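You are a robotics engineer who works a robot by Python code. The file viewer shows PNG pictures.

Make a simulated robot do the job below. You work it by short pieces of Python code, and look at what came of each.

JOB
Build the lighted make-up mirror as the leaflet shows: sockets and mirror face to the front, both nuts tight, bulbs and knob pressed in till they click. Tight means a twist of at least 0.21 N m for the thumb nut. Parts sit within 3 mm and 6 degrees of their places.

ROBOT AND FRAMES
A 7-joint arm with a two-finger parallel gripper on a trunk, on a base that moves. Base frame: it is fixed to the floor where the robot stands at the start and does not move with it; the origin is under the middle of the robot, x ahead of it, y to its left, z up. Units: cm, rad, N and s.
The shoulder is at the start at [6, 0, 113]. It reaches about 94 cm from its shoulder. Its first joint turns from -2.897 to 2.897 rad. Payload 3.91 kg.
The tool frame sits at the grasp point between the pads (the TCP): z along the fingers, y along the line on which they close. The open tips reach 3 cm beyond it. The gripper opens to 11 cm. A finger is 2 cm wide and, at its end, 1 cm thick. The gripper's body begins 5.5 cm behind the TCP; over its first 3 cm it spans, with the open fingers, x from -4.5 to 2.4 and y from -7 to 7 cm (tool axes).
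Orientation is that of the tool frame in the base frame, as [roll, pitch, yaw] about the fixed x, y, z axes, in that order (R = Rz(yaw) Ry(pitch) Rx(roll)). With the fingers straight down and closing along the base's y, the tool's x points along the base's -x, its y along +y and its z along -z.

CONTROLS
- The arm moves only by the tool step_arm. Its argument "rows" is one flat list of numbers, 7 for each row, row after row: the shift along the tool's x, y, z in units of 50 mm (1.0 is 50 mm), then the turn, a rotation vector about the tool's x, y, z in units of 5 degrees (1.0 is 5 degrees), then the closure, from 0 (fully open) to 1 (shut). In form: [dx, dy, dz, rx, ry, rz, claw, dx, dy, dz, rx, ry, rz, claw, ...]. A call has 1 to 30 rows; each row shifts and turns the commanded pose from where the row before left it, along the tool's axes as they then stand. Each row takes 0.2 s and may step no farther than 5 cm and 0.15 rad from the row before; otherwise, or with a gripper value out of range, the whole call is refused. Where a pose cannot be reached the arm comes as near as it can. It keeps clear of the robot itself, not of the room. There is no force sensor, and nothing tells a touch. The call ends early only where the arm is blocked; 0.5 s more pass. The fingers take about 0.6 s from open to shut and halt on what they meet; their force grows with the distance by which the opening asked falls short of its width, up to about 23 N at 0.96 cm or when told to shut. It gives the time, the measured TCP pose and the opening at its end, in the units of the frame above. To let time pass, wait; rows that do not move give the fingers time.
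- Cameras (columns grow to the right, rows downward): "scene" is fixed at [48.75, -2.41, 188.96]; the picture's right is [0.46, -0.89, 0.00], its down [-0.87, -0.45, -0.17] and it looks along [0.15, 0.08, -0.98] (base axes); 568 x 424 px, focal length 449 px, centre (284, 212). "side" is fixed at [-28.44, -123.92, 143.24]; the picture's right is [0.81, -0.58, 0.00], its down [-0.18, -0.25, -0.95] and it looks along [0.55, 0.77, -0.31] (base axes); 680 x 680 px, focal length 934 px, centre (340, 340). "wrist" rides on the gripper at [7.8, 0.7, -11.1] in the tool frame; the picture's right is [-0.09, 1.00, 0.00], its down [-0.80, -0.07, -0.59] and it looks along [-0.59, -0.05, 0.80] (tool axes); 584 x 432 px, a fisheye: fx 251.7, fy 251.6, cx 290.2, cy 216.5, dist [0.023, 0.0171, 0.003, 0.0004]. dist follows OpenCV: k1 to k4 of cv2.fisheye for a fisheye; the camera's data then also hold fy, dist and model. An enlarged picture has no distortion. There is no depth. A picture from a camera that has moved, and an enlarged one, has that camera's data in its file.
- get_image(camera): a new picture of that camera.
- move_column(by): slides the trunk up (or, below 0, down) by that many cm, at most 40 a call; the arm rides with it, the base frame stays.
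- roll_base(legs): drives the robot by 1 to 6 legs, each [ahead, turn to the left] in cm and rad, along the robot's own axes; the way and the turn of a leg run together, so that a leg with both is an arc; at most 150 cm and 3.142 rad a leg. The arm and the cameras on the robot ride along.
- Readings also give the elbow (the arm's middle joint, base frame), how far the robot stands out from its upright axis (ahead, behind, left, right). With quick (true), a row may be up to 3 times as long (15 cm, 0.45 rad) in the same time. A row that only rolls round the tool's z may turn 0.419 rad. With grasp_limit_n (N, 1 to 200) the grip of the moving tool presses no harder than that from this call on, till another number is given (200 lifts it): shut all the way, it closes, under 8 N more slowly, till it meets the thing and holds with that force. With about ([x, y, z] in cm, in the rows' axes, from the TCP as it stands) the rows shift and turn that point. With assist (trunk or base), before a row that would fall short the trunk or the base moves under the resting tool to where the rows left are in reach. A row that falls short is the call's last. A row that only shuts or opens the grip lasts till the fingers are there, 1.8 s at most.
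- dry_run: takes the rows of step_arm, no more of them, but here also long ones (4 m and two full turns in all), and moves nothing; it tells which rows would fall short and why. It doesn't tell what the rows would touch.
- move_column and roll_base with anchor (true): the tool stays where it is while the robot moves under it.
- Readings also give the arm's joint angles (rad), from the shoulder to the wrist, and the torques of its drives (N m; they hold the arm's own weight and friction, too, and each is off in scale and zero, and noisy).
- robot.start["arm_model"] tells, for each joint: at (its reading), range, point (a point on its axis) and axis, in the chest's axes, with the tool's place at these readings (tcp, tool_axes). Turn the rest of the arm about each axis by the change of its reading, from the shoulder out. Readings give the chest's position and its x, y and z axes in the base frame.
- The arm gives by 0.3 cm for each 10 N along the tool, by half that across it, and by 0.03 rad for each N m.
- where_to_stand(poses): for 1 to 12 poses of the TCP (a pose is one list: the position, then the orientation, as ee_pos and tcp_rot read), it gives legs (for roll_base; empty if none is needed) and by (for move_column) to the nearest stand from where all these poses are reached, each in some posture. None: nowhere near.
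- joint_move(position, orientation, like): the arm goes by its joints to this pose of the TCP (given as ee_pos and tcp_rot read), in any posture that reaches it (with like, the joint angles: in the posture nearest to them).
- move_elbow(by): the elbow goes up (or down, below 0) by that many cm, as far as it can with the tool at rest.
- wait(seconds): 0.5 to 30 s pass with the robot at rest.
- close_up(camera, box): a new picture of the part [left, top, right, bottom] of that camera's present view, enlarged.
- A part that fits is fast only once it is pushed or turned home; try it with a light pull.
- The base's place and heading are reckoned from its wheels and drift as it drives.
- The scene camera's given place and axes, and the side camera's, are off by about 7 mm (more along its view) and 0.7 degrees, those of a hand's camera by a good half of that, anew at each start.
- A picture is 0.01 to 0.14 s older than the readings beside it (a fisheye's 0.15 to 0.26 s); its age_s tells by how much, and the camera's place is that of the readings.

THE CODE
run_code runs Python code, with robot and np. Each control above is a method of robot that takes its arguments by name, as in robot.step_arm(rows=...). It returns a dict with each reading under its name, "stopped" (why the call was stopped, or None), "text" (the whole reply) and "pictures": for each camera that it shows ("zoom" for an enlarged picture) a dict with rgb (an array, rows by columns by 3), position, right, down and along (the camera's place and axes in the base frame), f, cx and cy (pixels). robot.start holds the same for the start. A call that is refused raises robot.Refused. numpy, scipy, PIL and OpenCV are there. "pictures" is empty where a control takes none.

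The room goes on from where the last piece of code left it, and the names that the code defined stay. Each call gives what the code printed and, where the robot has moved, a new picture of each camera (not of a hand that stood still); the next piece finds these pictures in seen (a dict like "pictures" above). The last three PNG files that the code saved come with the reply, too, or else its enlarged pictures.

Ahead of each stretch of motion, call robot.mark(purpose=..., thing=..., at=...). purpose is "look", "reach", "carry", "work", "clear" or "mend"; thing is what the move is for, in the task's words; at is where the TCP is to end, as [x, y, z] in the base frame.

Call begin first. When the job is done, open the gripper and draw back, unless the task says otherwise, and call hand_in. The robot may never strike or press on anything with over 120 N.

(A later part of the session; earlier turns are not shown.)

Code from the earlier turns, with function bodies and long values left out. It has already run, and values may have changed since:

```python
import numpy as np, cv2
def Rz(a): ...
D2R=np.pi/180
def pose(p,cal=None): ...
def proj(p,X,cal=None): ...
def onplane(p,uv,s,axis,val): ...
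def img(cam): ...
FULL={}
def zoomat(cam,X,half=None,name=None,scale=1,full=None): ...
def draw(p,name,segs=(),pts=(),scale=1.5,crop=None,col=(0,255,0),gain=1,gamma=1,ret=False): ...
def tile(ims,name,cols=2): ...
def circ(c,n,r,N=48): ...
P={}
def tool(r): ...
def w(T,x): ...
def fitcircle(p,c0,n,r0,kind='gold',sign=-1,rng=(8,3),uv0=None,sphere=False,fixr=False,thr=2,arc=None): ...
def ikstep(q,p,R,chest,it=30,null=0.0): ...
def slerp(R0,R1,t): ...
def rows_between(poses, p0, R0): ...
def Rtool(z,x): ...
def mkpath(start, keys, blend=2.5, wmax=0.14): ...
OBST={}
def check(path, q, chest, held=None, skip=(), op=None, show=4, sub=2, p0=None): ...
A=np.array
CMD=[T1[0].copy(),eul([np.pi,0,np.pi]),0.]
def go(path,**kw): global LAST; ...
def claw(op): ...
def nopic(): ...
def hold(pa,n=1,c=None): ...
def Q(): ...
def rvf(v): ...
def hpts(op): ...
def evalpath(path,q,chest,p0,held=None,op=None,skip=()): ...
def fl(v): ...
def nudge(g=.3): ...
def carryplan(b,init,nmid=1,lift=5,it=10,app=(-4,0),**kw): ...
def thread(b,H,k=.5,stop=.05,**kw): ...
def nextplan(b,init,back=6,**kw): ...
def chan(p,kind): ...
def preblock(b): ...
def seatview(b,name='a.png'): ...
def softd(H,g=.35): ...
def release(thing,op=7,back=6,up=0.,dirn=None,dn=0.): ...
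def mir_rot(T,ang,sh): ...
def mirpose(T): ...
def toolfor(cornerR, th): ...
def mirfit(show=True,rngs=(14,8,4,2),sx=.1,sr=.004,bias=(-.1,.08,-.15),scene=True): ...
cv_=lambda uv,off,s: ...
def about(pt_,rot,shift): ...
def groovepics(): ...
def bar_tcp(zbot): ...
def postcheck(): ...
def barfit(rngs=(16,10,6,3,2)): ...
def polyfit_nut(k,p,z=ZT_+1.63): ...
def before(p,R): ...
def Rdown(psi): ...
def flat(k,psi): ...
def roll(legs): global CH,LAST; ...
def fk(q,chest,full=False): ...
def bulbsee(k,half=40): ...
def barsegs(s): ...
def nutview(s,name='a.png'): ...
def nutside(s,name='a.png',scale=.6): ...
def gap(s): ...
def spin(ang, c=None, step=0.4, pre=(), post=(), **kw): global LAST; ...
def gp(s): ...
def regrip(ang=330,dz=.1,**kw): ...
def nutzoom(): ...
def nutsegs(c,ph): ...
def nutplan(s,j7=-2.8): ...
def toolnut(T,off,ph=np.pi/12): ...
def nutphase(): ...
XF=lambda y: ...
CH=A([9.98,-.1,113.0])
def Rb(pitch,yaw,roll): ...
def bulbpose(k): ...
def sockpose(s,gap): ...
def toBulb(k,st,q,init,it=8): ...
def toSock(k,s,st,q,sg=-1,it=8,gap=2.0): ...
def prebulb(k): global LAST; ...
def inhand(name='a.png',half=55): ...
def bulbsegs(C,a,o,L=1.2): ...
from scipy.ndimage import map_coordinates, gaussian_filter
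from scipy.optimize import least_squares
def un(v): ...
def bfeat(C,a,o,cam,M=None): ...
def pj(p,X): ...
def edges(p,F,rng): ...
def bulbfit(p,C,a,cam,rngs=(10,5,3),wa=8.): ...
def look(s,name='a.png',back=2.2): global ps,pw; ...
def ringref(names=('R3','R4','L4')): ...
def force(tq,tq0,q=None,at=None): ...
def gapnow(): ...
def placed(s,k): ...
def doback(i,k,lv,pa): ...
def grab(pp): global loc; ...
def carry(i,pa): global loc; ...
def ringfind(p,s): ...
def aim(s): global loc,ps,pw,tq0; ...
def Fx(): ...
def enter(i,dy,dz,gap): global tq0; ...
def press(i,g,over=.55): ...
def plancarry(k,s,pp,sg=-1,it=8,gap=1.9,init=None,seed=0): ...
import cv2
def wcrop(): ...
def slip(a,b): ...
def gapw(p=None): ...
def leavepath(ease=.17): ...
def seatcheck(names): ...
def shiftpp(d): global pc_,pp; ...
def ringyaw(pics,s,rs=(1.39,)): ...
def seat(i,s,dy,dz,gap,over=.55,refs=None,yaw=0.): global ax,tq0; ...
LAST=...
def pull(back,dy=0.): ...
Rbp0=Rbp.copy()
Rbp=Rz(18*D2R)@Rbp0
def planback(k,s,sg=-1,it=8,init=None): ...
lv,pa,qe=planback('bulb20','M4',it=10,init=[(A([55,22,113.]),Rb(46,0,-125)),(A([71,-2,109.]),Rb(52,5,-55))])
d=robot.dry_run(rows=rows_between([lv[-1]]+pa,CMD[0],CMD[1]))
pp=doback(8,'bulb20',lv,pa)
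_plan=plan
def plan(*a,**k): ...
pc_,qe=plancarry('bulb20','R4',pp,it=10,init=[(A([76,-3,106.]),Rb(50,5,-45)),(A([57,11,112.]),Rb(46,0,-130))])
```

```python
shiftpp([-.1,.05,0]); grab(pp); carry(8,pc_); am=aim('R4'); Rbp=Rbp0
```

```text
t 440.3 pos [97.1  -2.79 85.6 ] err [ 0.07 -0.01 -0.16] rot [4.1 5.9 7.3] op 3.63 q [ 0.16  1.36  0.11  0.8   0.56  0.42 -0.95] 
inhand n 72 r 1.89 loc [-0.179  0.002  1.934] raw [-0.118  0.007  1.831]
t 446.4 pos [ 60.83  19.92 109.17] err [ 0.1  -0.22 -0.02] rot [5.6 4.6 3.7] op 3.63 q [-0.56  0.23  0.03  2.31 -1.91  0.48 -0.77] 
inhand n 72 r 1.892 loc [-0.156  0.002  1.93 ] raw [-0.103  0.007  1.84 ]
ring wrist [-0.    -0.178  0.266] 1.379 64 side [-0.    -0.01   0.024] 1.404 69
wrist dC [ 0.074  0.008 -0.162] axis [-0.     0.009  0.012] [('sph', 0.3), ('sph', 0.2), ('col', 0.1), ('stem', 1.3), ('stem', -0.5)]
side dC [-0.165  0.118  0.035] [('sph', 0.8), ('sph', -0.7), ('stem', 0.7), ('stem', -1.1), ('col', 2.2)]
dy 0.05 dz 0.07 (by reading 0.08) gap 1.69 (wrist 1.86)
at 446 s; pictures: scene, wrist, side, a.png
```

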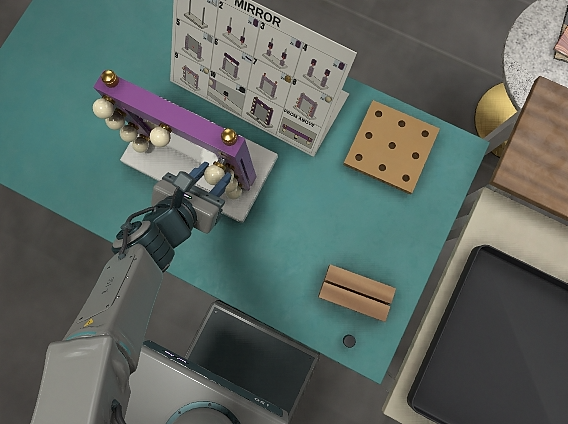

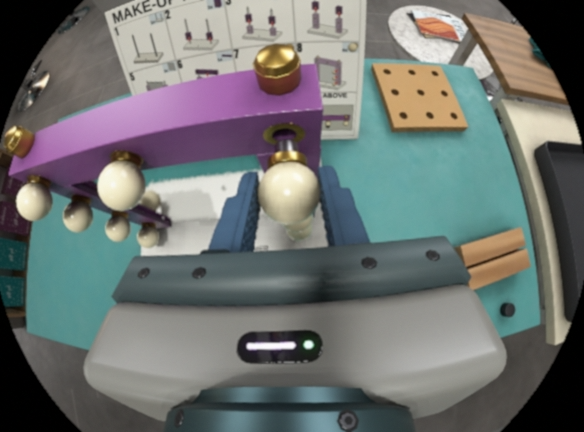

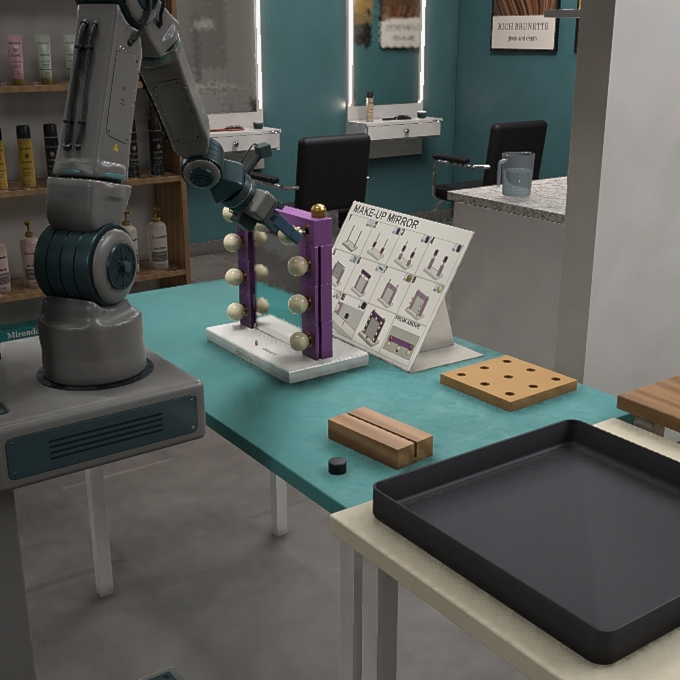

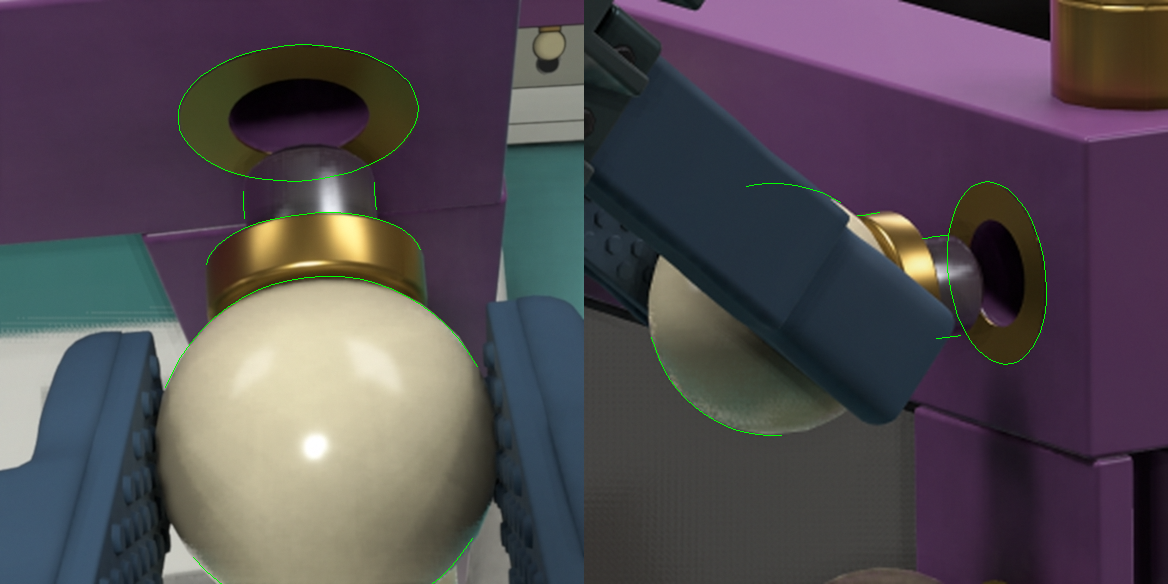

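```python
seat(8,'R4',.03,.06,1.85,over=.55)
placed('R4','bulb20')
k1=zoomat('side',A([*P['knob'][:2],80.8]),half=20); k2=zoomat('scene',A([*P['knob'][:2],80.8]),half=16); k3=zoomat('side',A([*P['pin'][:2],83.4]),half=14)
tile([draw(k1,None,ret=True,scale=.6,gamma=.6),draw(k2,None,ret=True,scale=.72,gamma=.6),draw(k3,None,ret=True,scale=.6)],'b.png',cols=3)
print(P['knob'],P['pin'],OBST['knob'],OBST['holder'],OBST['tray2'],OBST['table'])
```

```text
t 447.7 pos [ 61.98  19.95 109.27] err [ 0.   -0.22  0.02] rot [6.9 4.6 5.3] op 3.63 q [-0.55  0.25  0.02  2.28 -1.91  0.47 -0.79] 
  entered: gap (0.61, 0.255, 0.0) F [-3.  -1.   2.5]
t 448.8 pos [ 62.66  20.12 109.36] err [-0.48 -0.04  0.11] rot [ 5.   8.6 -0. ] op 3.63 q [-0.55  0.26  0.02  2.25 -1.89  0.45 -0.82] 
  pressed: gap (0.01, 0.295, 0.0) F [9.5 1.7 1.4] overtravel 0.56 by reading 0.48
t 450.1 pos [ 62.65  20.11 109.35] err [ 0.24 -0.05  0.1 ] rot [7.5 5.6 2. ] op 3.63 q [-0.55  0.26  0.02  2.26 -1.9   0.46 -0.81] 
  pulled: gap (0.01, 0.293, 0.04) F [-2.1 -1.3  2.5]
  slip px [0.03 0.11]
in hand: dC [-0.061 -0.008  0.138] axis [ 0.094  0.009 -0.09 ] [('sph', -0.1), ('sph', -0.1), ('col', 0.2), ('stem', -1.3), ('stem', -1.5)]
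[ 45.504 -18.992  81.648] [61.746 32.591 83.89 ] (array([ 45.504, -18.992,  81.   ]), array([[1., 0., 0.],
       [0., 1., 0.],
       [0., 0., 1.]]), array([1.4, 1.4, 0.9])) (array([ 56.16, -15.8 ,  81.85]), array([[ 0.994, -0.111,  0.   ],
       [ 0.111,  0.994,  0.   ],
       [ 0.   ,  0.   ,  1.   ]]), array([3.95, 7.92, 1.75])) (array([ 59. , -61.3,  82. ]), array([[1., 0., 0.],
       [0., 1., 0.],
       [0., 0., 1.]]), array([21, 27,  4])) (array([72.5  , 28.   , 77.939]), array([[1., 0., 0.],
       [0., 1., 0.],
       [0., 0., 1.]]), array([32. , 57.5,  2. ]))
at 450 s; pictures: scene, wrist, side, a.png, b.png
```

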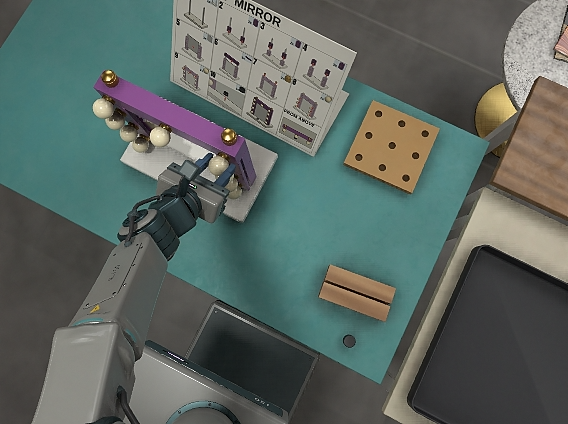

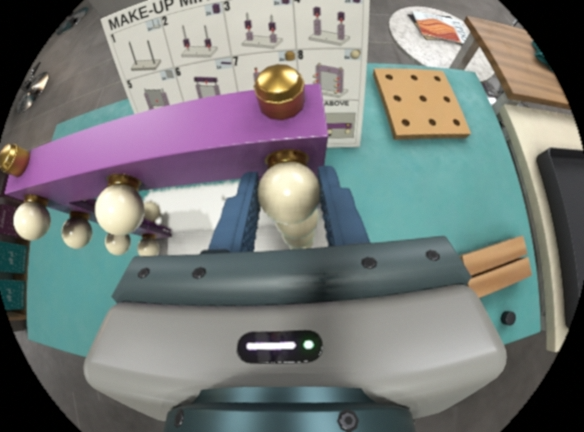

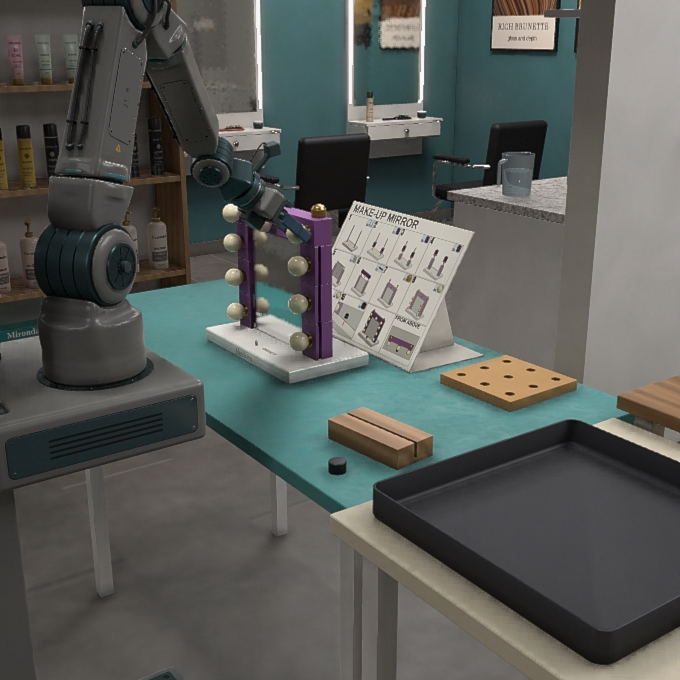

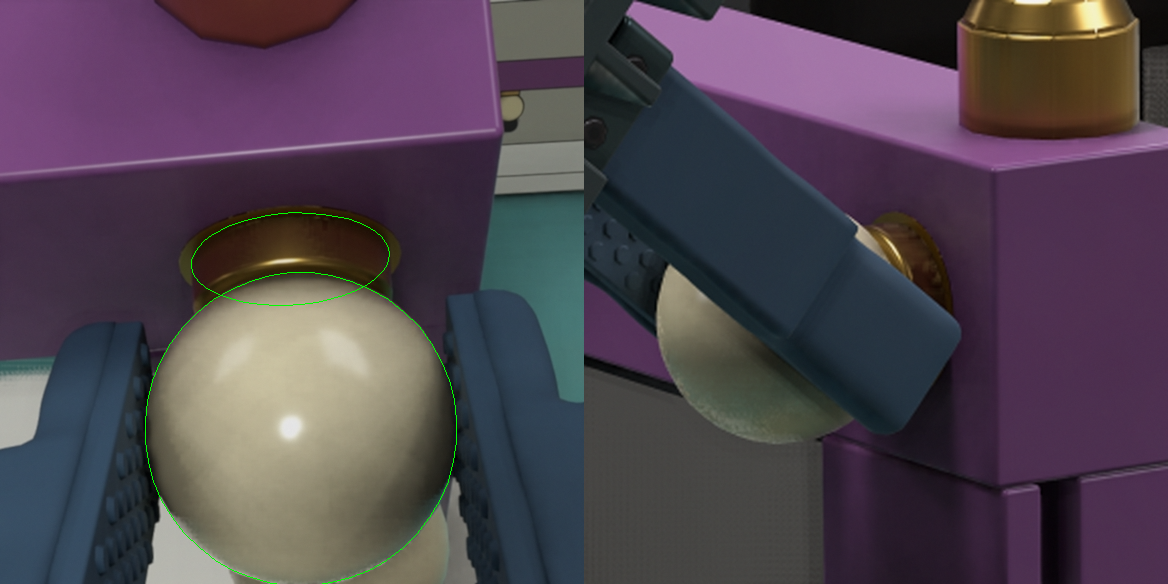

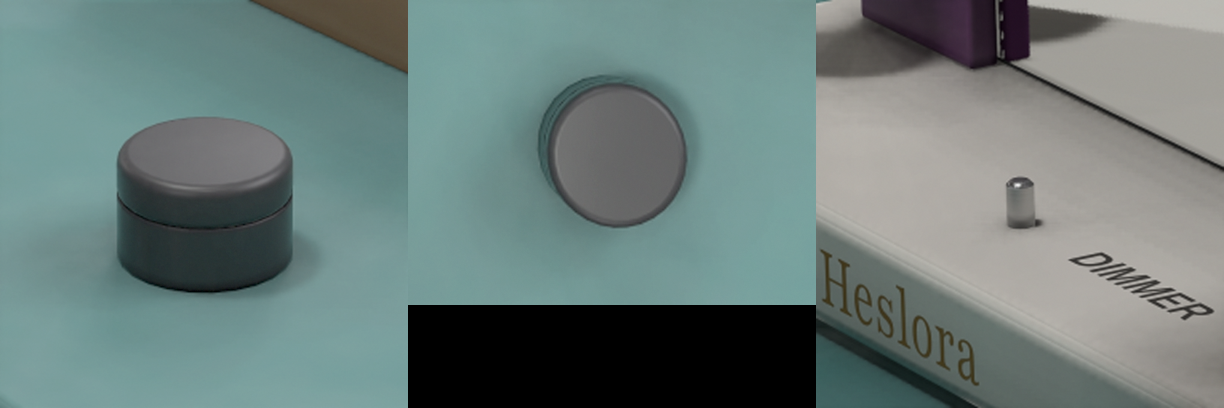

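```python
TZ=79.94
def knobfeat(c,a,o,r,h):
    # c: centre of the bottom face
    v=un(c+a*h/2-o); n=un(np.cross(a,v)); u=np.cross(n,a); u=u if u@v<0 else -u
    arc=lambda s,rr,t0,t1,m:c+a*s+rr*(np.outer(np.cos(np.radians(np.linspace(t0,t1,m))),u)+np.outer(np.sin(np.radians(np.linspace(t0,t1,m))),n))
    return [('l',A([c+a*t+n*r for t in np.linspace(.2,h-.35,8)])),('r',A([c+a*t-n*r for t in np.linspace(.2,h-.35,8)])),('bot',arc(.02,r-.02,-70,70,20)),('top',arc(h-.07,r-.07,115,245,20))]
x=A([*P['knob'][:2],TZ,1.4,1.85]); up=A([0,0,1.])
f2=fitcircle(k2,P['knob'],up,1.4,kind='rgb',sign=0,rng=(20,8,3),thr=1.5); print('scene',f2['c'],f2['r'],f2['n'])
for rng in (14,6,3):
    E=edges(k1,knobfeat(x[:3],up,pose(k1)[0],x[3],x[4]),rng)
    def rs(x):
        d=un(f2['c']-pose(k2)[0]); pt=pose(k2)[0]+d*(x[2]+x[4]-.15-pose(k2)[0][2])/d[2]
        return np.r_[np.concatenate([((proj(k1,X)-e[0])*e[1]).sum(1)*e[2] for (t,X),e in zip(knobfeat(x[:3],up,pose(k1)[0],x[3],x[4]),E)]),(pt[:2]-x[:2])*60]
    x=least_squares(rs,x,loss='soft_l1').x
print('knob',x.round(2)); KN=x[:3].copy(); KR,KH=x[3],x[4]
k4=zoomat('scene',P['pin'],half=12)
tile([draw(k1,None,segs=[X for t,X in knobfeat(x[:3],up,pose(k1)[0],x[3],x[4])],ret=True,scale=.6,gamma=.6),draw(k4,None,pts=[P['pin']],ret=True,scale=.72),draw(k3,None,segs=[circ(P['pin']-[0,0,.89],up,.2),circ(P['pin']-[0,0,.1],up,.2)],ret=True,scale=.6)],'b.png',cols=3)
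TAU=30*D2R
def Rk(phi): return Rz(phi*D2R)@Rtool(A([np.sin(TAU),0,-np.cos(TAU)]),A([np.cos(TAU),0,np.sin(TAU)]))
# bottom centre of the knob in the tool frame: low fingertip corner 0.6 behind the axis and 0.3 above the bottom
KL=A([-1,0,3.])+Rk(0).T@A([.6,0,-.3]); kax=Rk(0).T@up; print('KL',KL,kax)
for phi in (0,15,30,45):
    p=KN-Rk(phi)@KL; q,e=ikstep(Q(),p+[0,0,5],Rk(phi),CH,it=150); q2,e=ikstep(q,p,Rk(phi),CH,it=50); print('pick',phi,q.round(2),q2.round(2),round(e,4))
PB=A([*P['pin'][:2],83.0])
for phi in (0,15,30):
    p=PB-Rk(phi)@KL; q,e=ikstep(Q(),p,Rk(phi),CH,it=150); print('place',phi,p.round(1)); check([(p,Rk(phi),1)],q,CH,op=5,p0=(p+[0,0,2],Rk(phi)),show=7)
```

```text
scene [ 45.526 -18.961  81.648] 1.3893463958992196 72
knob [ 45.52 -18.97  79.89   1.39   1.86]
KL [-0.63  0.    3.56] [ 0.5    0.    -0.866]
pick 0 [ 1.57  0.86  0.79  2.57 -2.86  0.44 -1.33] [ 1.57  1.08  0.74  2.55 -2.86  0.57 -1.47] 0.0001
pick 15 [ 1.61  0.86  0.79  2.53 -2.86  0.22 -1.61] [ 1.59  1.05  0.72  2.48 -2.86  0.33 -1.72] 0.0001
pick 30 [ 1.58  0.84  0.74  2.44 -2.86 -0.   -1.83] [ 1.55  1.    0.67  2.4  -2.86  0.1  -1.92] 0.0001
pick 45 [ 1.5   0.81  0.65  2.35 -2.86 -0.21 -2.04] [ 1.46  0.96  0.59  2.31 -2.86 -0.11 -2.11] 0.0001
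place 0 [60.5 32.6 86.4]
  rows 1 ikerr 0.0 q [-0.66  0.85  0.11  1.92 -1.66  0.43 -0.84] margin 0.65 j 4 maxstep 0.0
    [(0.36, 'finger', 'base', 0), (2.2, 'finger', 'pin', 0), (2.4, 'cam', 'inM4', 0), (3.21, 'cam', 'topbar', 0), (3.36, 'finger', 'table', 0), (3.53, 'cam', 'mirror', 0), (4.16, 'finger', 'mirror', 0)]
place 15 [60.6 32.3 86.4]
  rows 1 ikerr 0.0 q [-0.63  0.83  0.08  1.98 -2.09  0.3  -0.68] margin 0.59 j 4 maxstep 0.0
    [(0.36, 'finger', 'base', 0), (2.14, 'finger', 'pin', 0), (2.18, 'cam', 'inM4', 0), (2.78, 'cam', 'topbar', 0), (3.0, 'cam', 'mirror', 0), (3.29, 'finger', 'mirror', 0), (3.36, 'finger', 'table', 0)]
place 30 [60.7 32.  86.4]
  rows 1 ikerr 0.0 q [-0.5   0.83  0.16  2.01 -2.52  0.26 -0.59] margin 0.35 j 5 maxstep 0.0
    [(0.36, 'finger', 'base', 0), (1.96, 'cam', 'inM4', 0), (2.09, 'finger', 'pin', 0), (2.5, 'cam', 'topbar', 0), (2.53, 'body', 'inR2', 0), (2.56, 'finger', 'mirror', 0), (2.62, 'cam', 'mirror', 0)]
at 450 s; pictures: b.png
```

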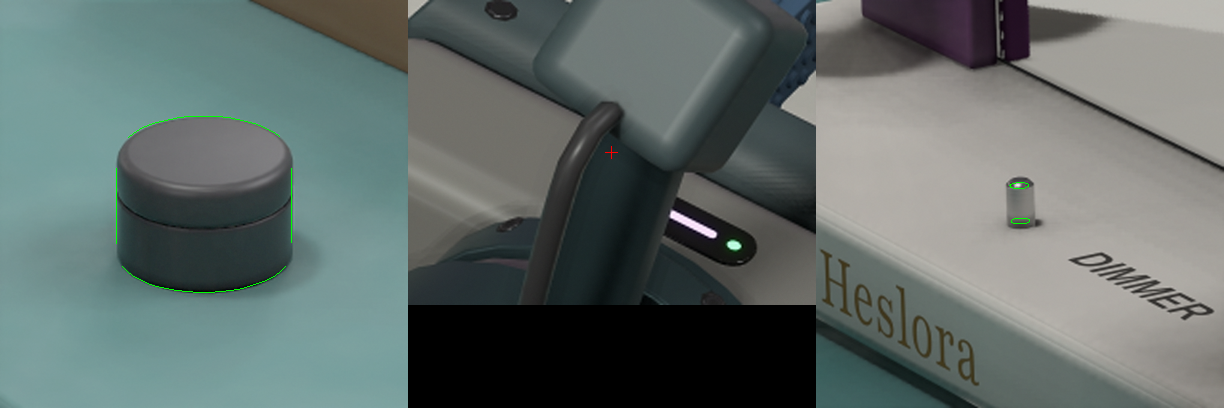

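```python
TAU=40*D2R; KN[2]=TZ; PB=A([*P['pin'][:2],82.97])
KL=A([-1,0,3.])+Rk(0).T@A([.75,0,-.22]); kax=Rk(0).T@up; print('KL',KL,kax,'top',KL+kax*KH)
for phi in (0,12):
    p=PB-Rk(phi)@KL; q,e=ikstep(Q(),p,Rk(phi),CH,it=150); print('place',phi,p.round(1)); check([(p,Rk(phi),1)],q,CH,op=5,p0=(p+[0,0,2],Rk(phi)),show=7)
lv=leavepath(); st=lv[-1]; q0=ikstep(Q(),st[0],st[1],CH)[0]; cand={}
for phi in (40,55,70):
    pk=KN-Rk(phi)@KL; print('phi',phi,pk.round(1))
    cand[phi]=_plan(st,q0,[],[(pk-Rk(phi)[:,2]*2+[0,0,3.5],Rk(phi),claw(5),3.5)],tail=[(pk,None,None,2)],init=[(A([55,2,102.]),slerp(st[1],Rk(phi),.5))],it=7,want=3.5)
```

```text
KL [-0.567  0.     3.651] [ 0.643  0.    -0.766] top [0.626 0.    2.229]
place 0 [59.8 32.6 86.1]
  rows 1 ikerr 0.0 q [-0.69  0.88  0.14  1.99 -2.    0.63 -0.47] margin 0.58 j 4 maxstep 0.0
    [(0.25, 'finger', 'base', 0), (2.2, 'finger', 'pin', 0), (3.25, 'finger', 'table', 0), (3.38, 'cam', 'inM4', 0), (4.51, 'finger', 'mirror', 0), (5.48, 'body', 'inR2', 0), (5.59, 'body', 'inL2', 0)]
place 12 [59.9 32.2 86.1]
  rows 1 ikerr 0.0 q [-0.62  0.86  0.16  2.06 -2.32  0.59 -0.39] margin 0.51 j 4 maxstep 0.0
    [(0.25, 'finger', 'base', 0), (2.14, 'finger', 'pin', 0), (3.19, 'cam', 'inM4', 0), (3.25, 'finger', 'table', 0), (3.8, 'finger', 'mirror', 0), (4.01, 'body', 'inR2', 0), (5.23, 'body', 'inR1', 0)]
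phi 40 [ 44.1 -20.2  83.1]
  cost 56.0 rows 19 short 0.41 margin 0.16 j 4 maxstep 0.31 err 0.0016 qend [ 1.68  0.9   0.68  2.35 -2.55 -0.27 -2.43] tail [ 1.65  1.05  0.67  2.31 -2.56 -0.17 -2.48]
phi 55 [ 44.4 -20.5  83.1]
  cost 53.6 rows 20 short 0.13 margin 0.02 j 7 maxstep 0.29 err 0.0019 qend [ 1.1   0.77  0.09  2.22 -2.18 -0.72 -2.89] tail [ 1.11  0.88  0.13  2.2  -2.11 -0.64 -2.98]
phi 70 [ 44.9 -20.8  83.1]
  cost 45.1 rows 19 short 0.03 margin 0.22 j 4 maxstep 0.3 err 0.0018 qend [ 1.22  0.82  0.29  2.1  -2.62 -0.74 -2.66] tail [ 1.21  0.93  0.3   2.09 -2.6  -0.65 -2.7 ]
at 450 s; pictures: none, as the robot has not moved
```

```python
KL=A([-1,0,3.])+Rk(0).T@A([.5,0,-.24]); print(KL)
phi=72; pk=KN-Rk(phi)@KL; SIG=.6
pa,qe=_plan(st,q0,[],[(pk-Rk(phi)[:,2]*2+[0,0,3.5],Rk(phi),claw(5),3.5)],tail=[(pk,None,None,2)],init=[(A([54,0,101.]),slerp(st[1],Rk(phi),.45))],it=14,want=3.5)
full=pa+mkpath(pa[-1],[(pk+[0,0,2],None,None,2),(pk,None,None,2)],blend=1)
qk=check(full,q0,CH,p0=st[:2],show=7); print(np.round([p for p,R,c in pa],1)[::2])
d=robot.dry_run(rows=rows_between([lv[-1]]+full,CMD[0],CMD[1])); print(d['text'][:600])
_,_,pts,_=fk(qk,CH,True); print('elbow',pts[3].round(1),'wrist',pts[5].round(1)); nopic()
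```

```text
[-0.771  0.     3.505]
  cost 54.2 rows 19 short 0.33 margin 0.21 j 4 maxstep 0.41 err 0.0019 qend [ 1.17  0.82  0.25  2.09 -2.6  -0.77 -2.7 ] tail [ 1.16  0.93  0.26  2.08 -2.58 -0.68 -2.74]
  rows 23 ikerr 0.0001 q [ 1.16  0.95  0.26  2.07 -2.58 -0.66 -2.74] margin 0.11 j 4 maxstep 0.41
    [(0.24, 'finger', 'table', 22), (0.74, 'finger', 'knob', 22), (0.83, 'finger', 'inR4', 0), (3.2, 'body', 'tray2', 22), (3.21, 'finger', 'inR3', 3), (3.36, 'finger', 'holder', 22), (4.5, 'body', 'table', 22)]
[[ 58.5  19.7 110.5]
 [ 58.1  16.1 108.4]
 [ 57.5  11.6 105.8]
 [ 56.9   7.  103.2]
 [ 56.2   2.3 100.6]
 [ 54.   -3.   97.8]
 [ 51.2  -8.5  95. ]
 [ 48.5 -14.1  92.1]
 [ 45.8 -19.5  89.3]
 [ 44.6 -21.8  88.2]]
every row is in reach
elbow [ 30.3 -29.8 132.2] wrist [ 40.9 -33.1  98.8]
at 450 s; pictures: scene, wrist, side, z.png
```

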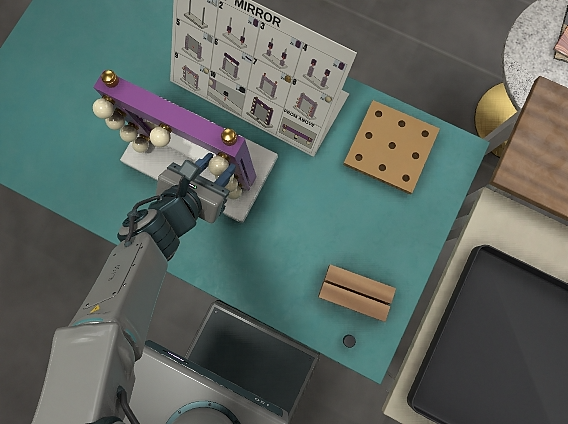

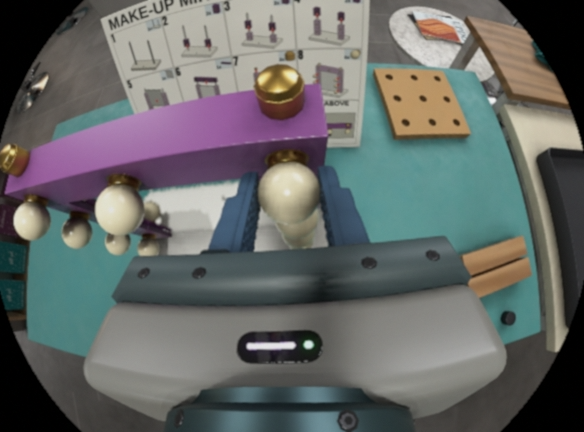

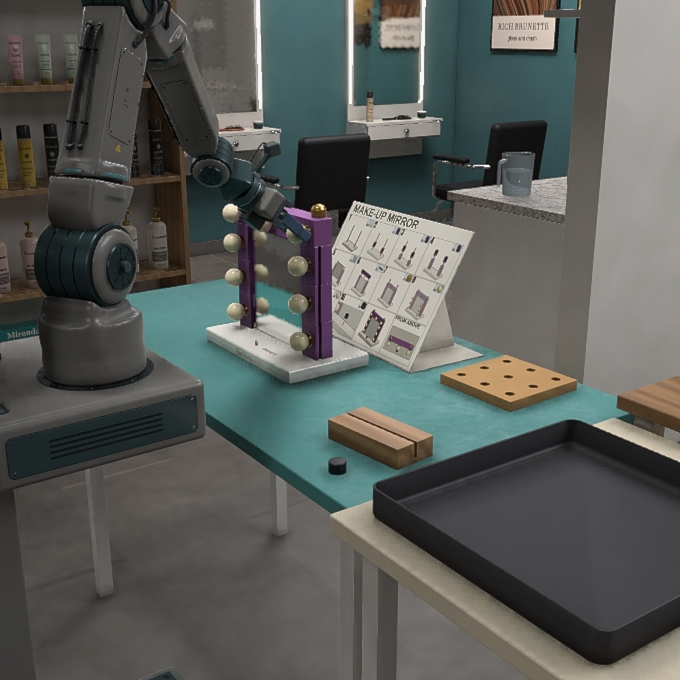

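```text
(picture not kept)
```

```python
robot.mark(purpose='clear',thing='ninth bulb',at=fl(lv[-1][0])); go(lv)
robot.mark(purpose='reach',thing='knob',at=fl(pk)); go(hold(pa,2))
def knobw(c0,a,name=None,half=42):
    FULL['wrist']=img('wrist'); p=zoomat('wrist',c0+a*1.5,half=half); o=pose(p)[0]
    def feat(c):
        v=un(c+a*KH/2-o); n=un(np.cross(a,v)); u=np.cross(n,a); u=u if u@v<0 else -u
        arc=lambda s,rr,t0,t1,m:c+a*s+rr*(np.outer(np.cos(np.radians(np.linspace(t0,t1,m))),u)+np.outer(np.sin(np.radians(np.linspace(t0,t1,m))),n))
        F=[('top',arc(KH-.15,KR-.005,110,250,36))]
        if abs(v@a)<.975: F+=[('bot',arc(.03,KR-.01,-45,45,20))]
        return F
    x=np.zeros(3)
    for rng in (22,8,3):
        E=edges(p,feat(c0+x),rng)
        f=lambda x:np.r_[np.concatenate([((proj(p,X)-e[0])*e[1]).sum(1)*e[2] for (t,X),e in zip(feat(c0+x),E)]),x@a*40]
        x=least_squares(f,x,loss='soft_l1',f_scale=.7).x
    print('knob by wrist',x.round(2),'rms',np.sqrt(np.mean(f(x)**2)).round(2))
    return c0+x,draw(p,None,segs=[X for t,X in feat(c0+x)],ret=True,scale=.9,gamma=.7)
ck,im=knobw(KN,up); ps=zoomat('side',KN+[0,0,3],half=45)
tile([im,draw(ps,None,pts=[w(tool(LAST),[0,s_*2.5,3]) for s_ in(-1,1)],ret=True,scale=.77)],'a.png'); seatcheck(['L4','M4','R4'])
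```

```text
t 451.7 pos [ 58.47  20.08 110.92] err [-0.11 -0.11  0.17] rot [-0.4 -0.3  3.7] op 5.21 q [-0.59  0.16  0.04  2.35 -1.79  0.5  -0.87] 
t 456.1 pos [ 44.78 -21.97  88.04] err [ 0.17 -0.2  -0.11] rot [2.6 5.3 5.2] op 5.05 q [ 1.12  0.82  0.19  2.08 -2.56 -0.79 -2.73] 
knob by wrist [-0.16 -0.16 -0.01] rms 0.26
at 456 s; pictures: scene, wrist, side, a.png, b.png
```

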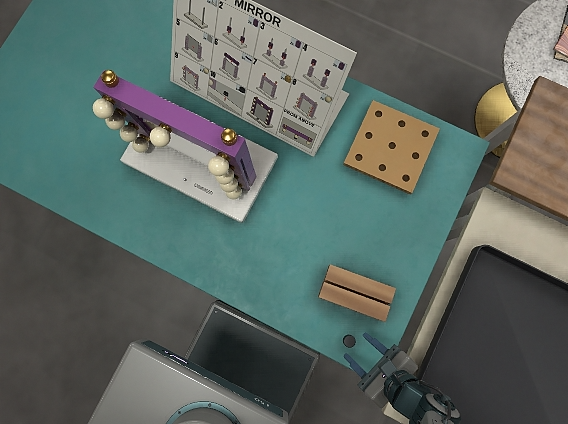

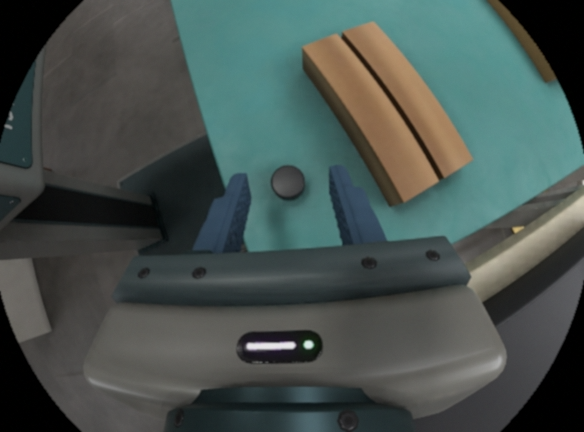

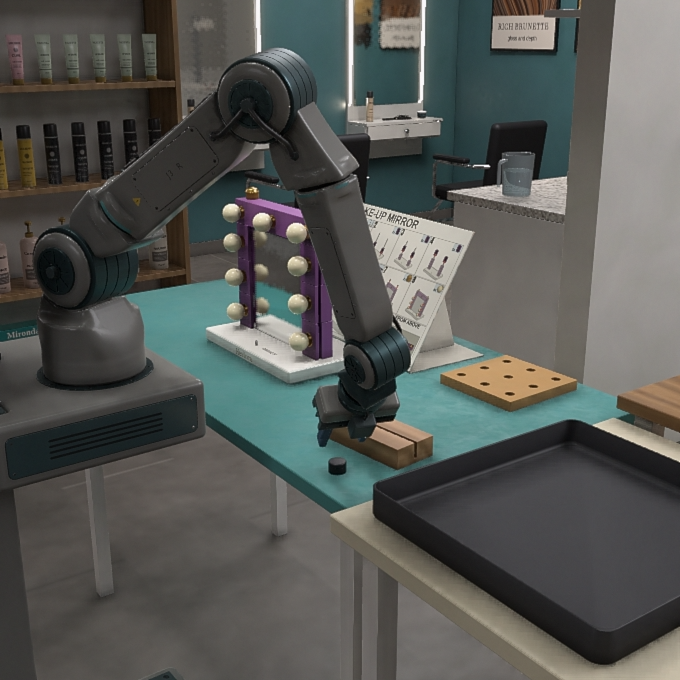

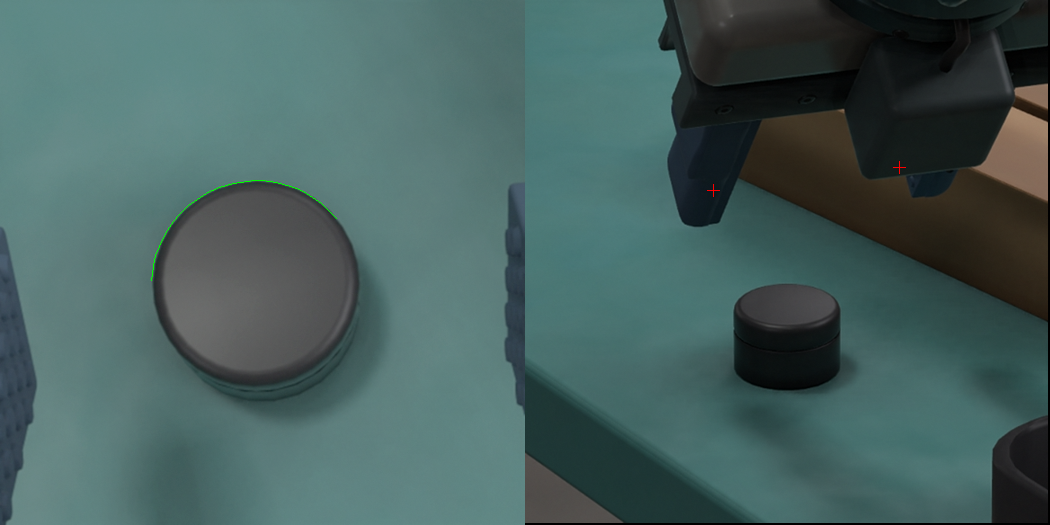

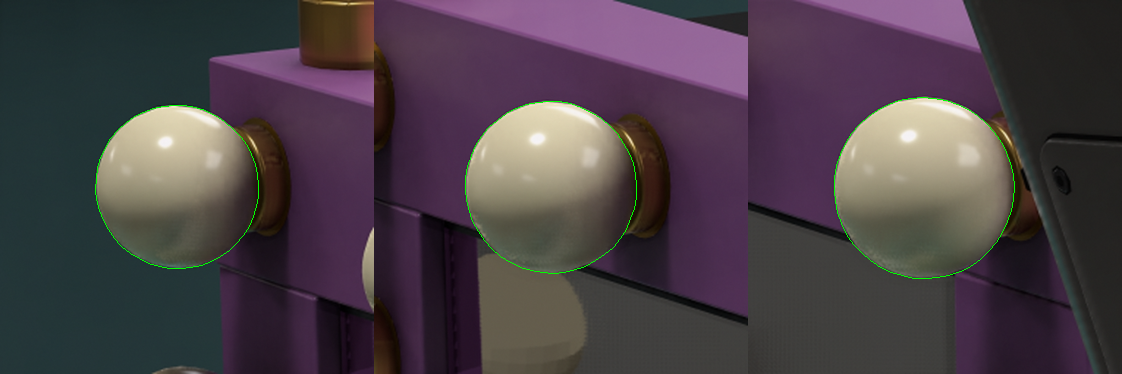

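```python
T=tool(LAST); op=LAST['opening']; ps=zoomat('side',w(T,[0,0,3]),half=28)
segs=[]
for s_ in(-1,1): segs+=[A([w(T,[x_,s_*(op/2+y_),3]) for x_,y_ in[(-1,0),(1,0),(1,1),(-1,1),(-1,0)]])]
draw(ps,'a.png',segs=segs,scale=1,gamma=.6)
pk2=pk+(ck-KN)*[1,1,0]-(T[0]-CMD[0])*[1,1,0]; print(pk2)
heldK=np.vstack([circ(KL+kax*h,kax,KR,16) for h in(0,KH)])
qk=Q()
for p,R,c in mkpath(CMD,[(pk2,None,None,1)],blend=1): qk=ikstep(qk,p,R,CH)[0]
OBST.pop('knob',None); pl=PB-Rk(0)@KL; hv=pl+[-2.7,0,1.55]
SIG=.6; stK=(pk2,Rk(phi),1)
pcK,qe=_plan(stK,qk,[(pk2+[0,0,3.5],None,1,2)],[(hv+[-2,-1,1.],Rk(0),1,3.5),(hv,None,1,1.3)],held=heldK,op=2.8,tail=[(pl,None,1,2)],init=[(A([52,2,92.]),Rk(40))],it=12,blend=2,want=3.5)
check(pcK+mkpath(pcK[-1],[(pl+[0,0,1.55],None,1,1)],blend=1),qk,CH,held=heldK,op=2.8,p0=stK[:2],show=9); print(np.round([p for p,R,c in pcK],1)[::2])
```

```text
[ 44.689 -20.517  83.121]
  cost 47.9 rows 21 short 0.19 margin 0.21 j 7 maxstep 0.29 err 0.001 qend [-0.23  1.02  0.76  2.06 -2.05  1.08 -0.71] tail [-0.22  1.07  0.73  1.98 -2.07  1.04 -0.75]
  rows 25 ikerr 0.0001 q [-0.21  1.03  0.75  2.   -2.04  1.04 -0.77] margin 0.15 j 4 maxstep 0.29
    [(0.27, 'held', 'table', 0), (0.42, 'held', 'pin', 22), (0.51, 'finger', 'table', 0), (1.3, 'finger', 'pin', 24), (1.58, 'held', 'base', 20), (1.82, 'finger', 'base', 21), (2.79, 'cam', 'inM4', 24), (3.3, 'body', 'tray2', 0), (3.37, 'cam', 'inR4', 13)]
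[[ 44.7 -20.5  83.7]
 [ 45.3 -19.1  87.2]
 [ 48.1 -12.3  91.4]
 [ 51.1  -5.   95.6]
 [ 54.    2.3  99.6]
 [ 54.9   8.9  98.6]
 [ 55.   15.2  95.8]
 [ 55.2  21.6  93.1]
 [ 55.3  27.9  90.3]
 [ 56.3  32.   88.3]
 [ 57.4  32.6  87.7]]
at 456 s; pictures: a.png
```

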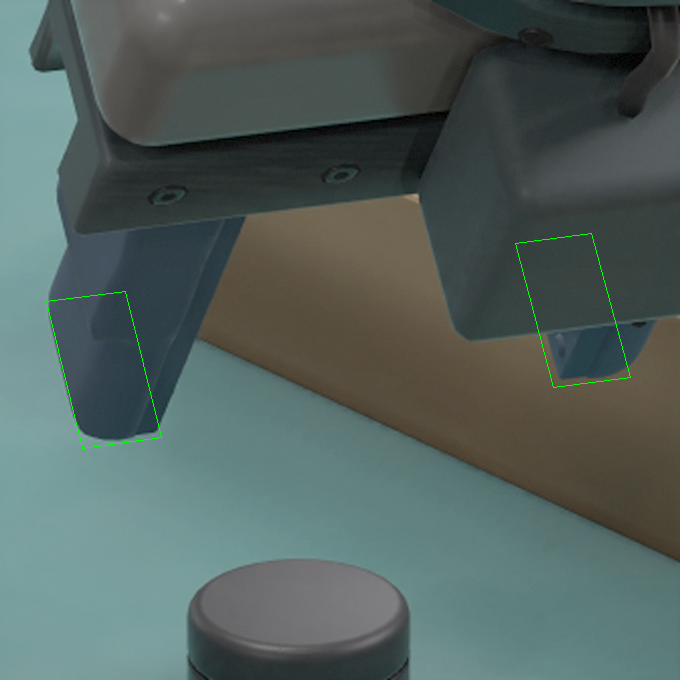

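```python
pk2=pk2+[0,0,.04]
go(hold(mkpath(CMD,[(pk2+[0,0,2.2],Rk(phi),claw(4.6),2),(pk2,None,None,1.3)],blend=1.5),1,1)); print(LAST['joint torques'])
T=tool(LAST); ck,im=knobw(w(T,KL),T[1]@kax,half=48); print('in hand',T[1].T@(ck-T[0]),KL)
ps=zoomat('side',KN+[0,0,1.5],half=28); tile([im,draw(ps,None,ret=True,scale=.77,gamma=.6)],'a.png')
```

```text
t 458.2 pos [ 44.84 -20.76  83.14] err [ 0.15 -0.24 -0.02] rot [3.1 3.5 4. ] op 2.65 q [ 1.12  0.94  0.21  2.07 -2.53 -0.69 -2.79] 
[-0.21, -19.13, 2.06, -1.67, 0.18, -0.65, 0.01]
knob by wrist [ 0.03  0.08 -0.01] rms 0.28
in hand [-0.708  0.005  3.566] [-0.771  0.     3.505]
at 458 s; pictures: scene, wrist, side, a.png
```

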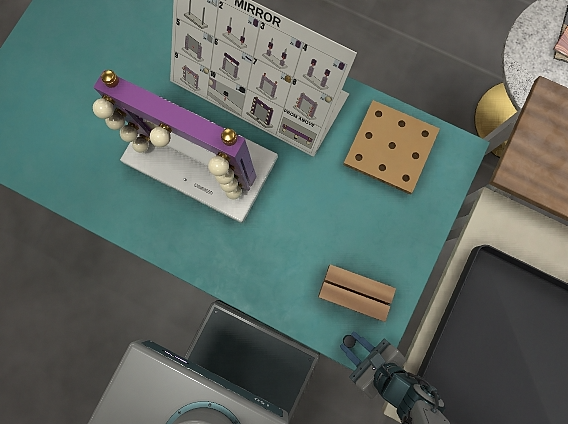

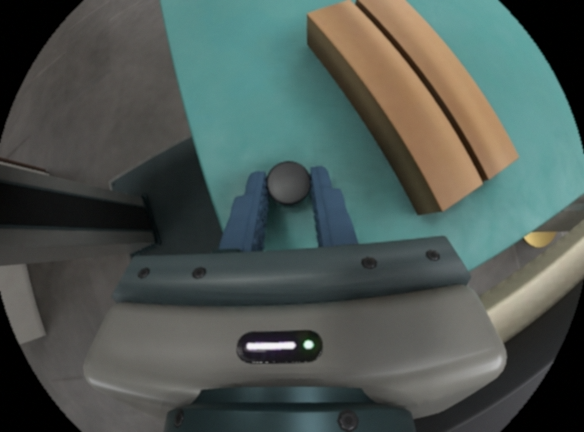

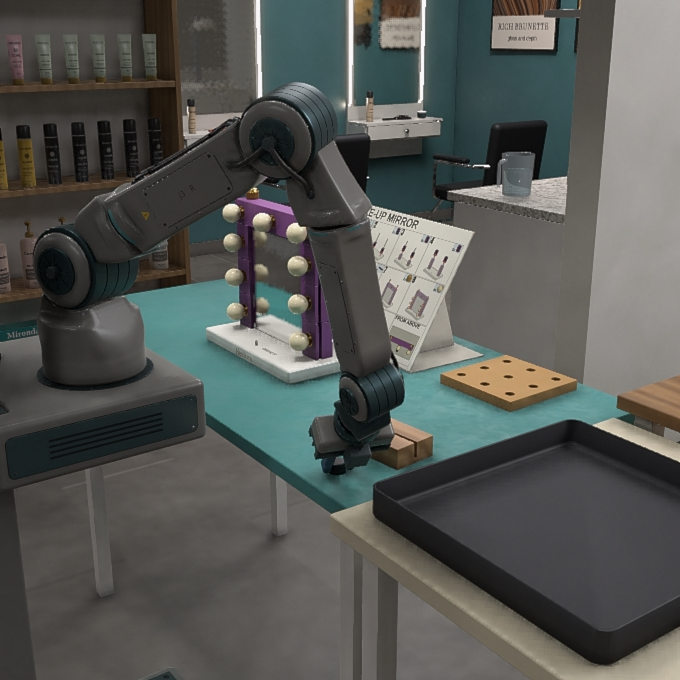

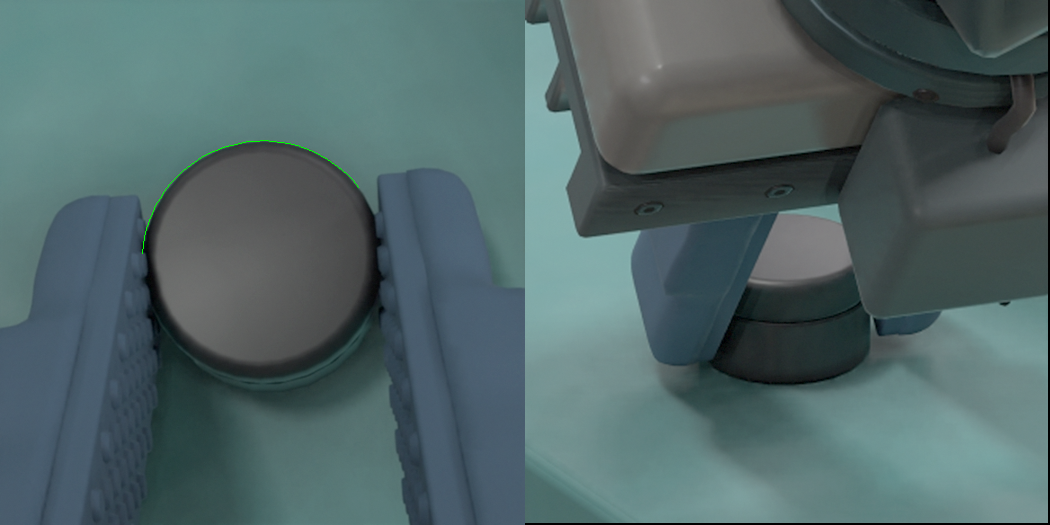

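```python
KLh=T[1].T@(ck-T[0]); pcK=[(p+A([0,0,.04])*max(0,1-j/6),R,1) for j,(p,R,c) in enumerate(pcK)]
d=robot.dry_run(rows=rows_between(pcK+[(pl+[0,0,1.55],Rk(0),1),(pl,Rk(0),1)],CMD[0],CMD[1])); print(d['text'][:300]); assert 'every row' in d['text']
robot.mark(purpose='carry',thing='knob',at=fl(pl)); go(hold(pcK,2)); print(LAST['joint torques'])
T=tool(LAST); ck,im=knobw(w(T,KLh),T[1]@kax,half=48); print('in hand',T[1].T@(ck-T[0]),KLh,'bottom',ck)
pw=zoomat('wrist',P['pin']-[1.2,0,0],half=45); ps=zoomat('side',P['pin']+[-1.2,0,1],half=22)
tile([draw(pw,None,segs=[circ(P['pin']-[0,0,.1],up,.3),circ(PB,up,.3),circ(ck+up*(KH-.15),up,KR)],ret=True,scale=1,gamma=.8),draw(ps,None,segs=[circ(ck,up,KR),circ(PB,up,.3)],ret=True,scale=.86,gamma=.7)],'a.png')
```

```text
every row is in reach
t 462.9 pos [57.26 32.45 87.78] err [-0.12 -0.14  0.08] rot [ 1.2  0.1 11. ] op 2.65 q [-0.25  1.    0.73  2.06 -2.04  1.05 -0.7 ] 
[-0.32, -19.1, 4.94, -2.48, -0.5, 0.58, 0.07]
knob by wrist [ 0.    0.   -0.02] rms 0.51
in hand [-0.716  0.005  3.582] [-0.708  0.005  3.566] bottom [59.013 32.468 84.576]
at 463 s; pictures: scene, wrist, side, a.png
```

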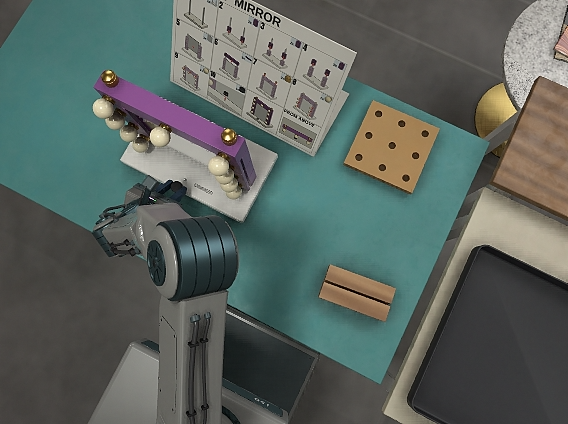

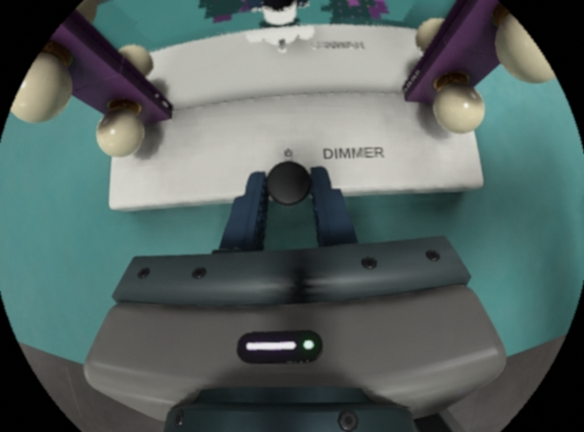

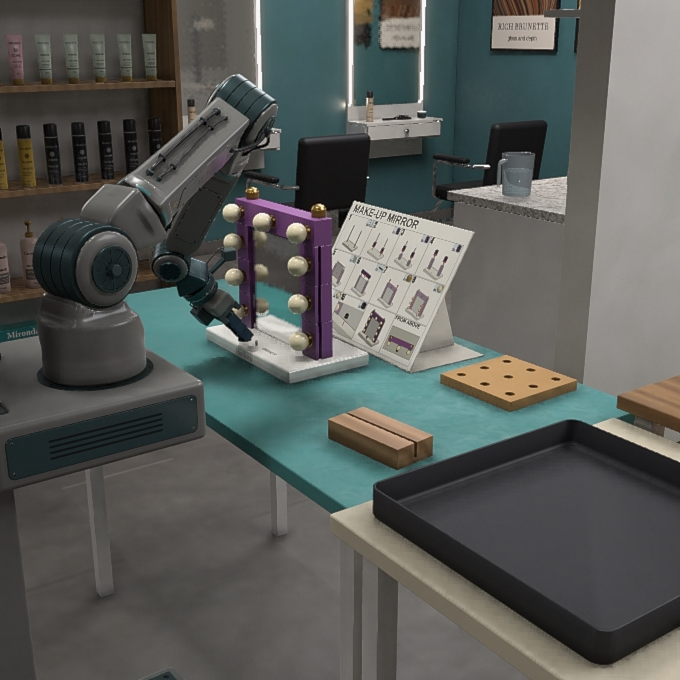

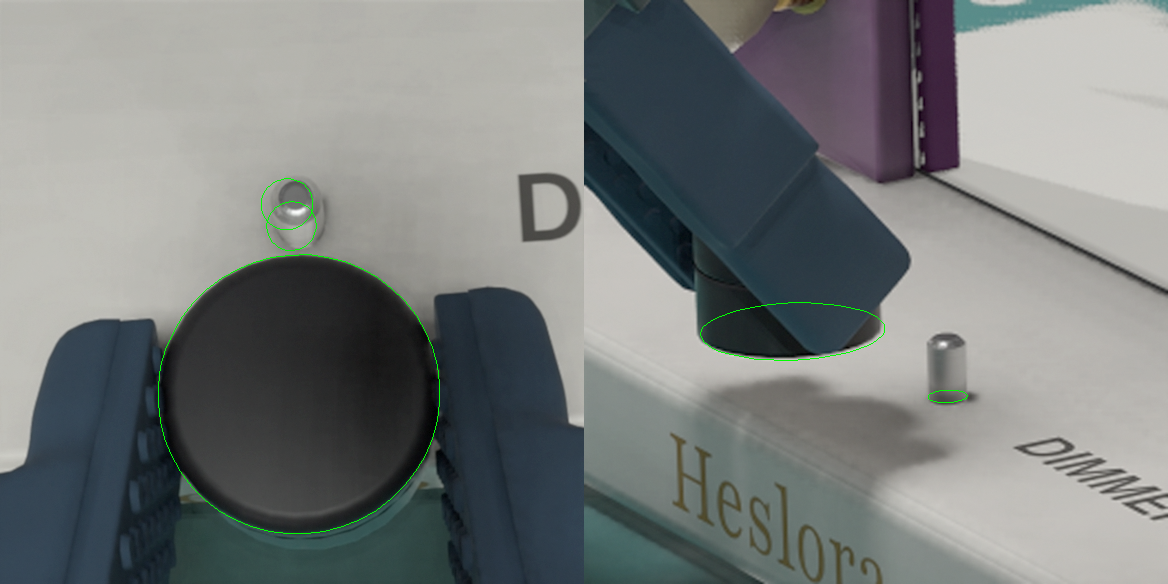

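```python
pinW=onplane(pw,(295,195.5),1,2,83.9); print(pinW, pinW-ck)
def textmap():
    FULL['wrist']=img('wrist'); p=zoomat('wrist',A([61.8,28.,82.97]),half=40); xs=np.arange(60.6,63.0,.02); ys=np.arange(25.2,30.3,.02)
    X=np.stack(np.meshgrid(xs,ys,indexing='ij'),-1).reshape(-1,2); uv=proj(p,np.c_[X,np.full(len(X),82.97)])
    g=map_coordinates(p['rgb'].astype(np.float32).mean(2),uv.T[::-1],order=1,mode='nearest').reshape(len(xs),len(ys)); return cv2.GaussianBlur(g,(0,0),2)
tm0=textmap()
def sidefit():
    T=tool(LAST); c=w(T,KLh); p=zoomat('side',c+[0,0,.2],half=18); o=pose(p)[0]; v=un(c-o); n=un(np.cross(v,up)); u=un(np.cross(up,n)); u=u if u@v<0 else -u
    def feat(c):
        t=np.radians(np.linspace(-80,-12,16)); t2=np.radians(np.linspace(38,72,8))
        return [('l',A([c+up*h-n*KR for h in np.linspace(.15,.6,6)]))]+[('b',c+up*.02+(KR-.02)*(np.outer(np.cos(t_),u)+np.outer(np.sin(t_),n))) for t_ in(t,t2)]
    x=np.zeros(2)
    for rng in(14,6,3):
        E=edges(p,feat(c+n*x[0]+up*x[1]),rng); x=least_squares(lambda x:np.concatenate([((proj(p,X)-e[0])*e[1]).sum(1)*e[2] for (t,X),e in zip(feat(c+n*x[0]+up*x[1]),E)]),x,loss='soft_l1').x
    cc=c+n*x[0]+up*x[1]; print('side: knob-pin along right %.3f, bottom z %.2f'%((cc-PB)@n,cc[2]),n.round(2))
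    return cc,n,draw(p,None,segs=[X for t,X in feat(cc)]+[circ(PB,up,.3)],ret=True,scale=.8,gamma=.7)
sidefit()
def knobaim():
    T=tool(LAST); ck,im=knobw(w(T,KLh),T[1]@kax,half=48); tm=textmap(); sh=slip(tm0,tm)*.02; pin=pinW+[sh[1],sh[0],0]
    print('text shift',sh[::-1],'pin-knob by wrist',(pin-ck).round(3),'in hand',T[1].T@(ck-T[0])-KLh); cc,n,im2=sidefit(); print('   wrist along right',((ck-pin)@n).round(3))
    tile([im,im2],'a.png'); return pin-ck,cc,n
d=(pinW-ck)*[1,1,0]
go(hold(mkpath(CMD,[(CMD[0]+d*.8,None,1,1.1),(CMD[0]+d+[0,0,-.3],None,1,.5)],blend=.5),3)); print(LAST['joint torques']); tq0=A(LAST['joint torques']); dk,cc,nn=knobaim()
```

```text
[61.812 32.493 83.9  ] [ 2.798  0.025 -0.676]
side: knob-pin along right -2.387, bottom z 84.59 [ 0.87 -0.49  0.  ]
t 464.4 pos [60.11 32.68 87.4 ] err [-0.07  0.06 -0.  ] rot [ 1.2  0.1 11. ] op 2.65 q [-0.22  1.02  0.72  2.   -2.05  1.01 -0.76] 
[-0.37, -20.47, 5.21, -3.03, -0.41, 0.59, 0.02]
knob by wrist [ 0.01  0.   -0.03] rms 0.54
text shift [ 0.095 -0.196] pin-knob by wrist [ 0.041 -0.402 -0.285] in hand [-0.013 -0.002  0.026]
side: knob-pin along right 0.009, bottom z 84.16 [ 0.87 -0.5   0.  ]
   wrist along right -0.236
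at 464 s; pictures: scene, wrist, side, a.png
```

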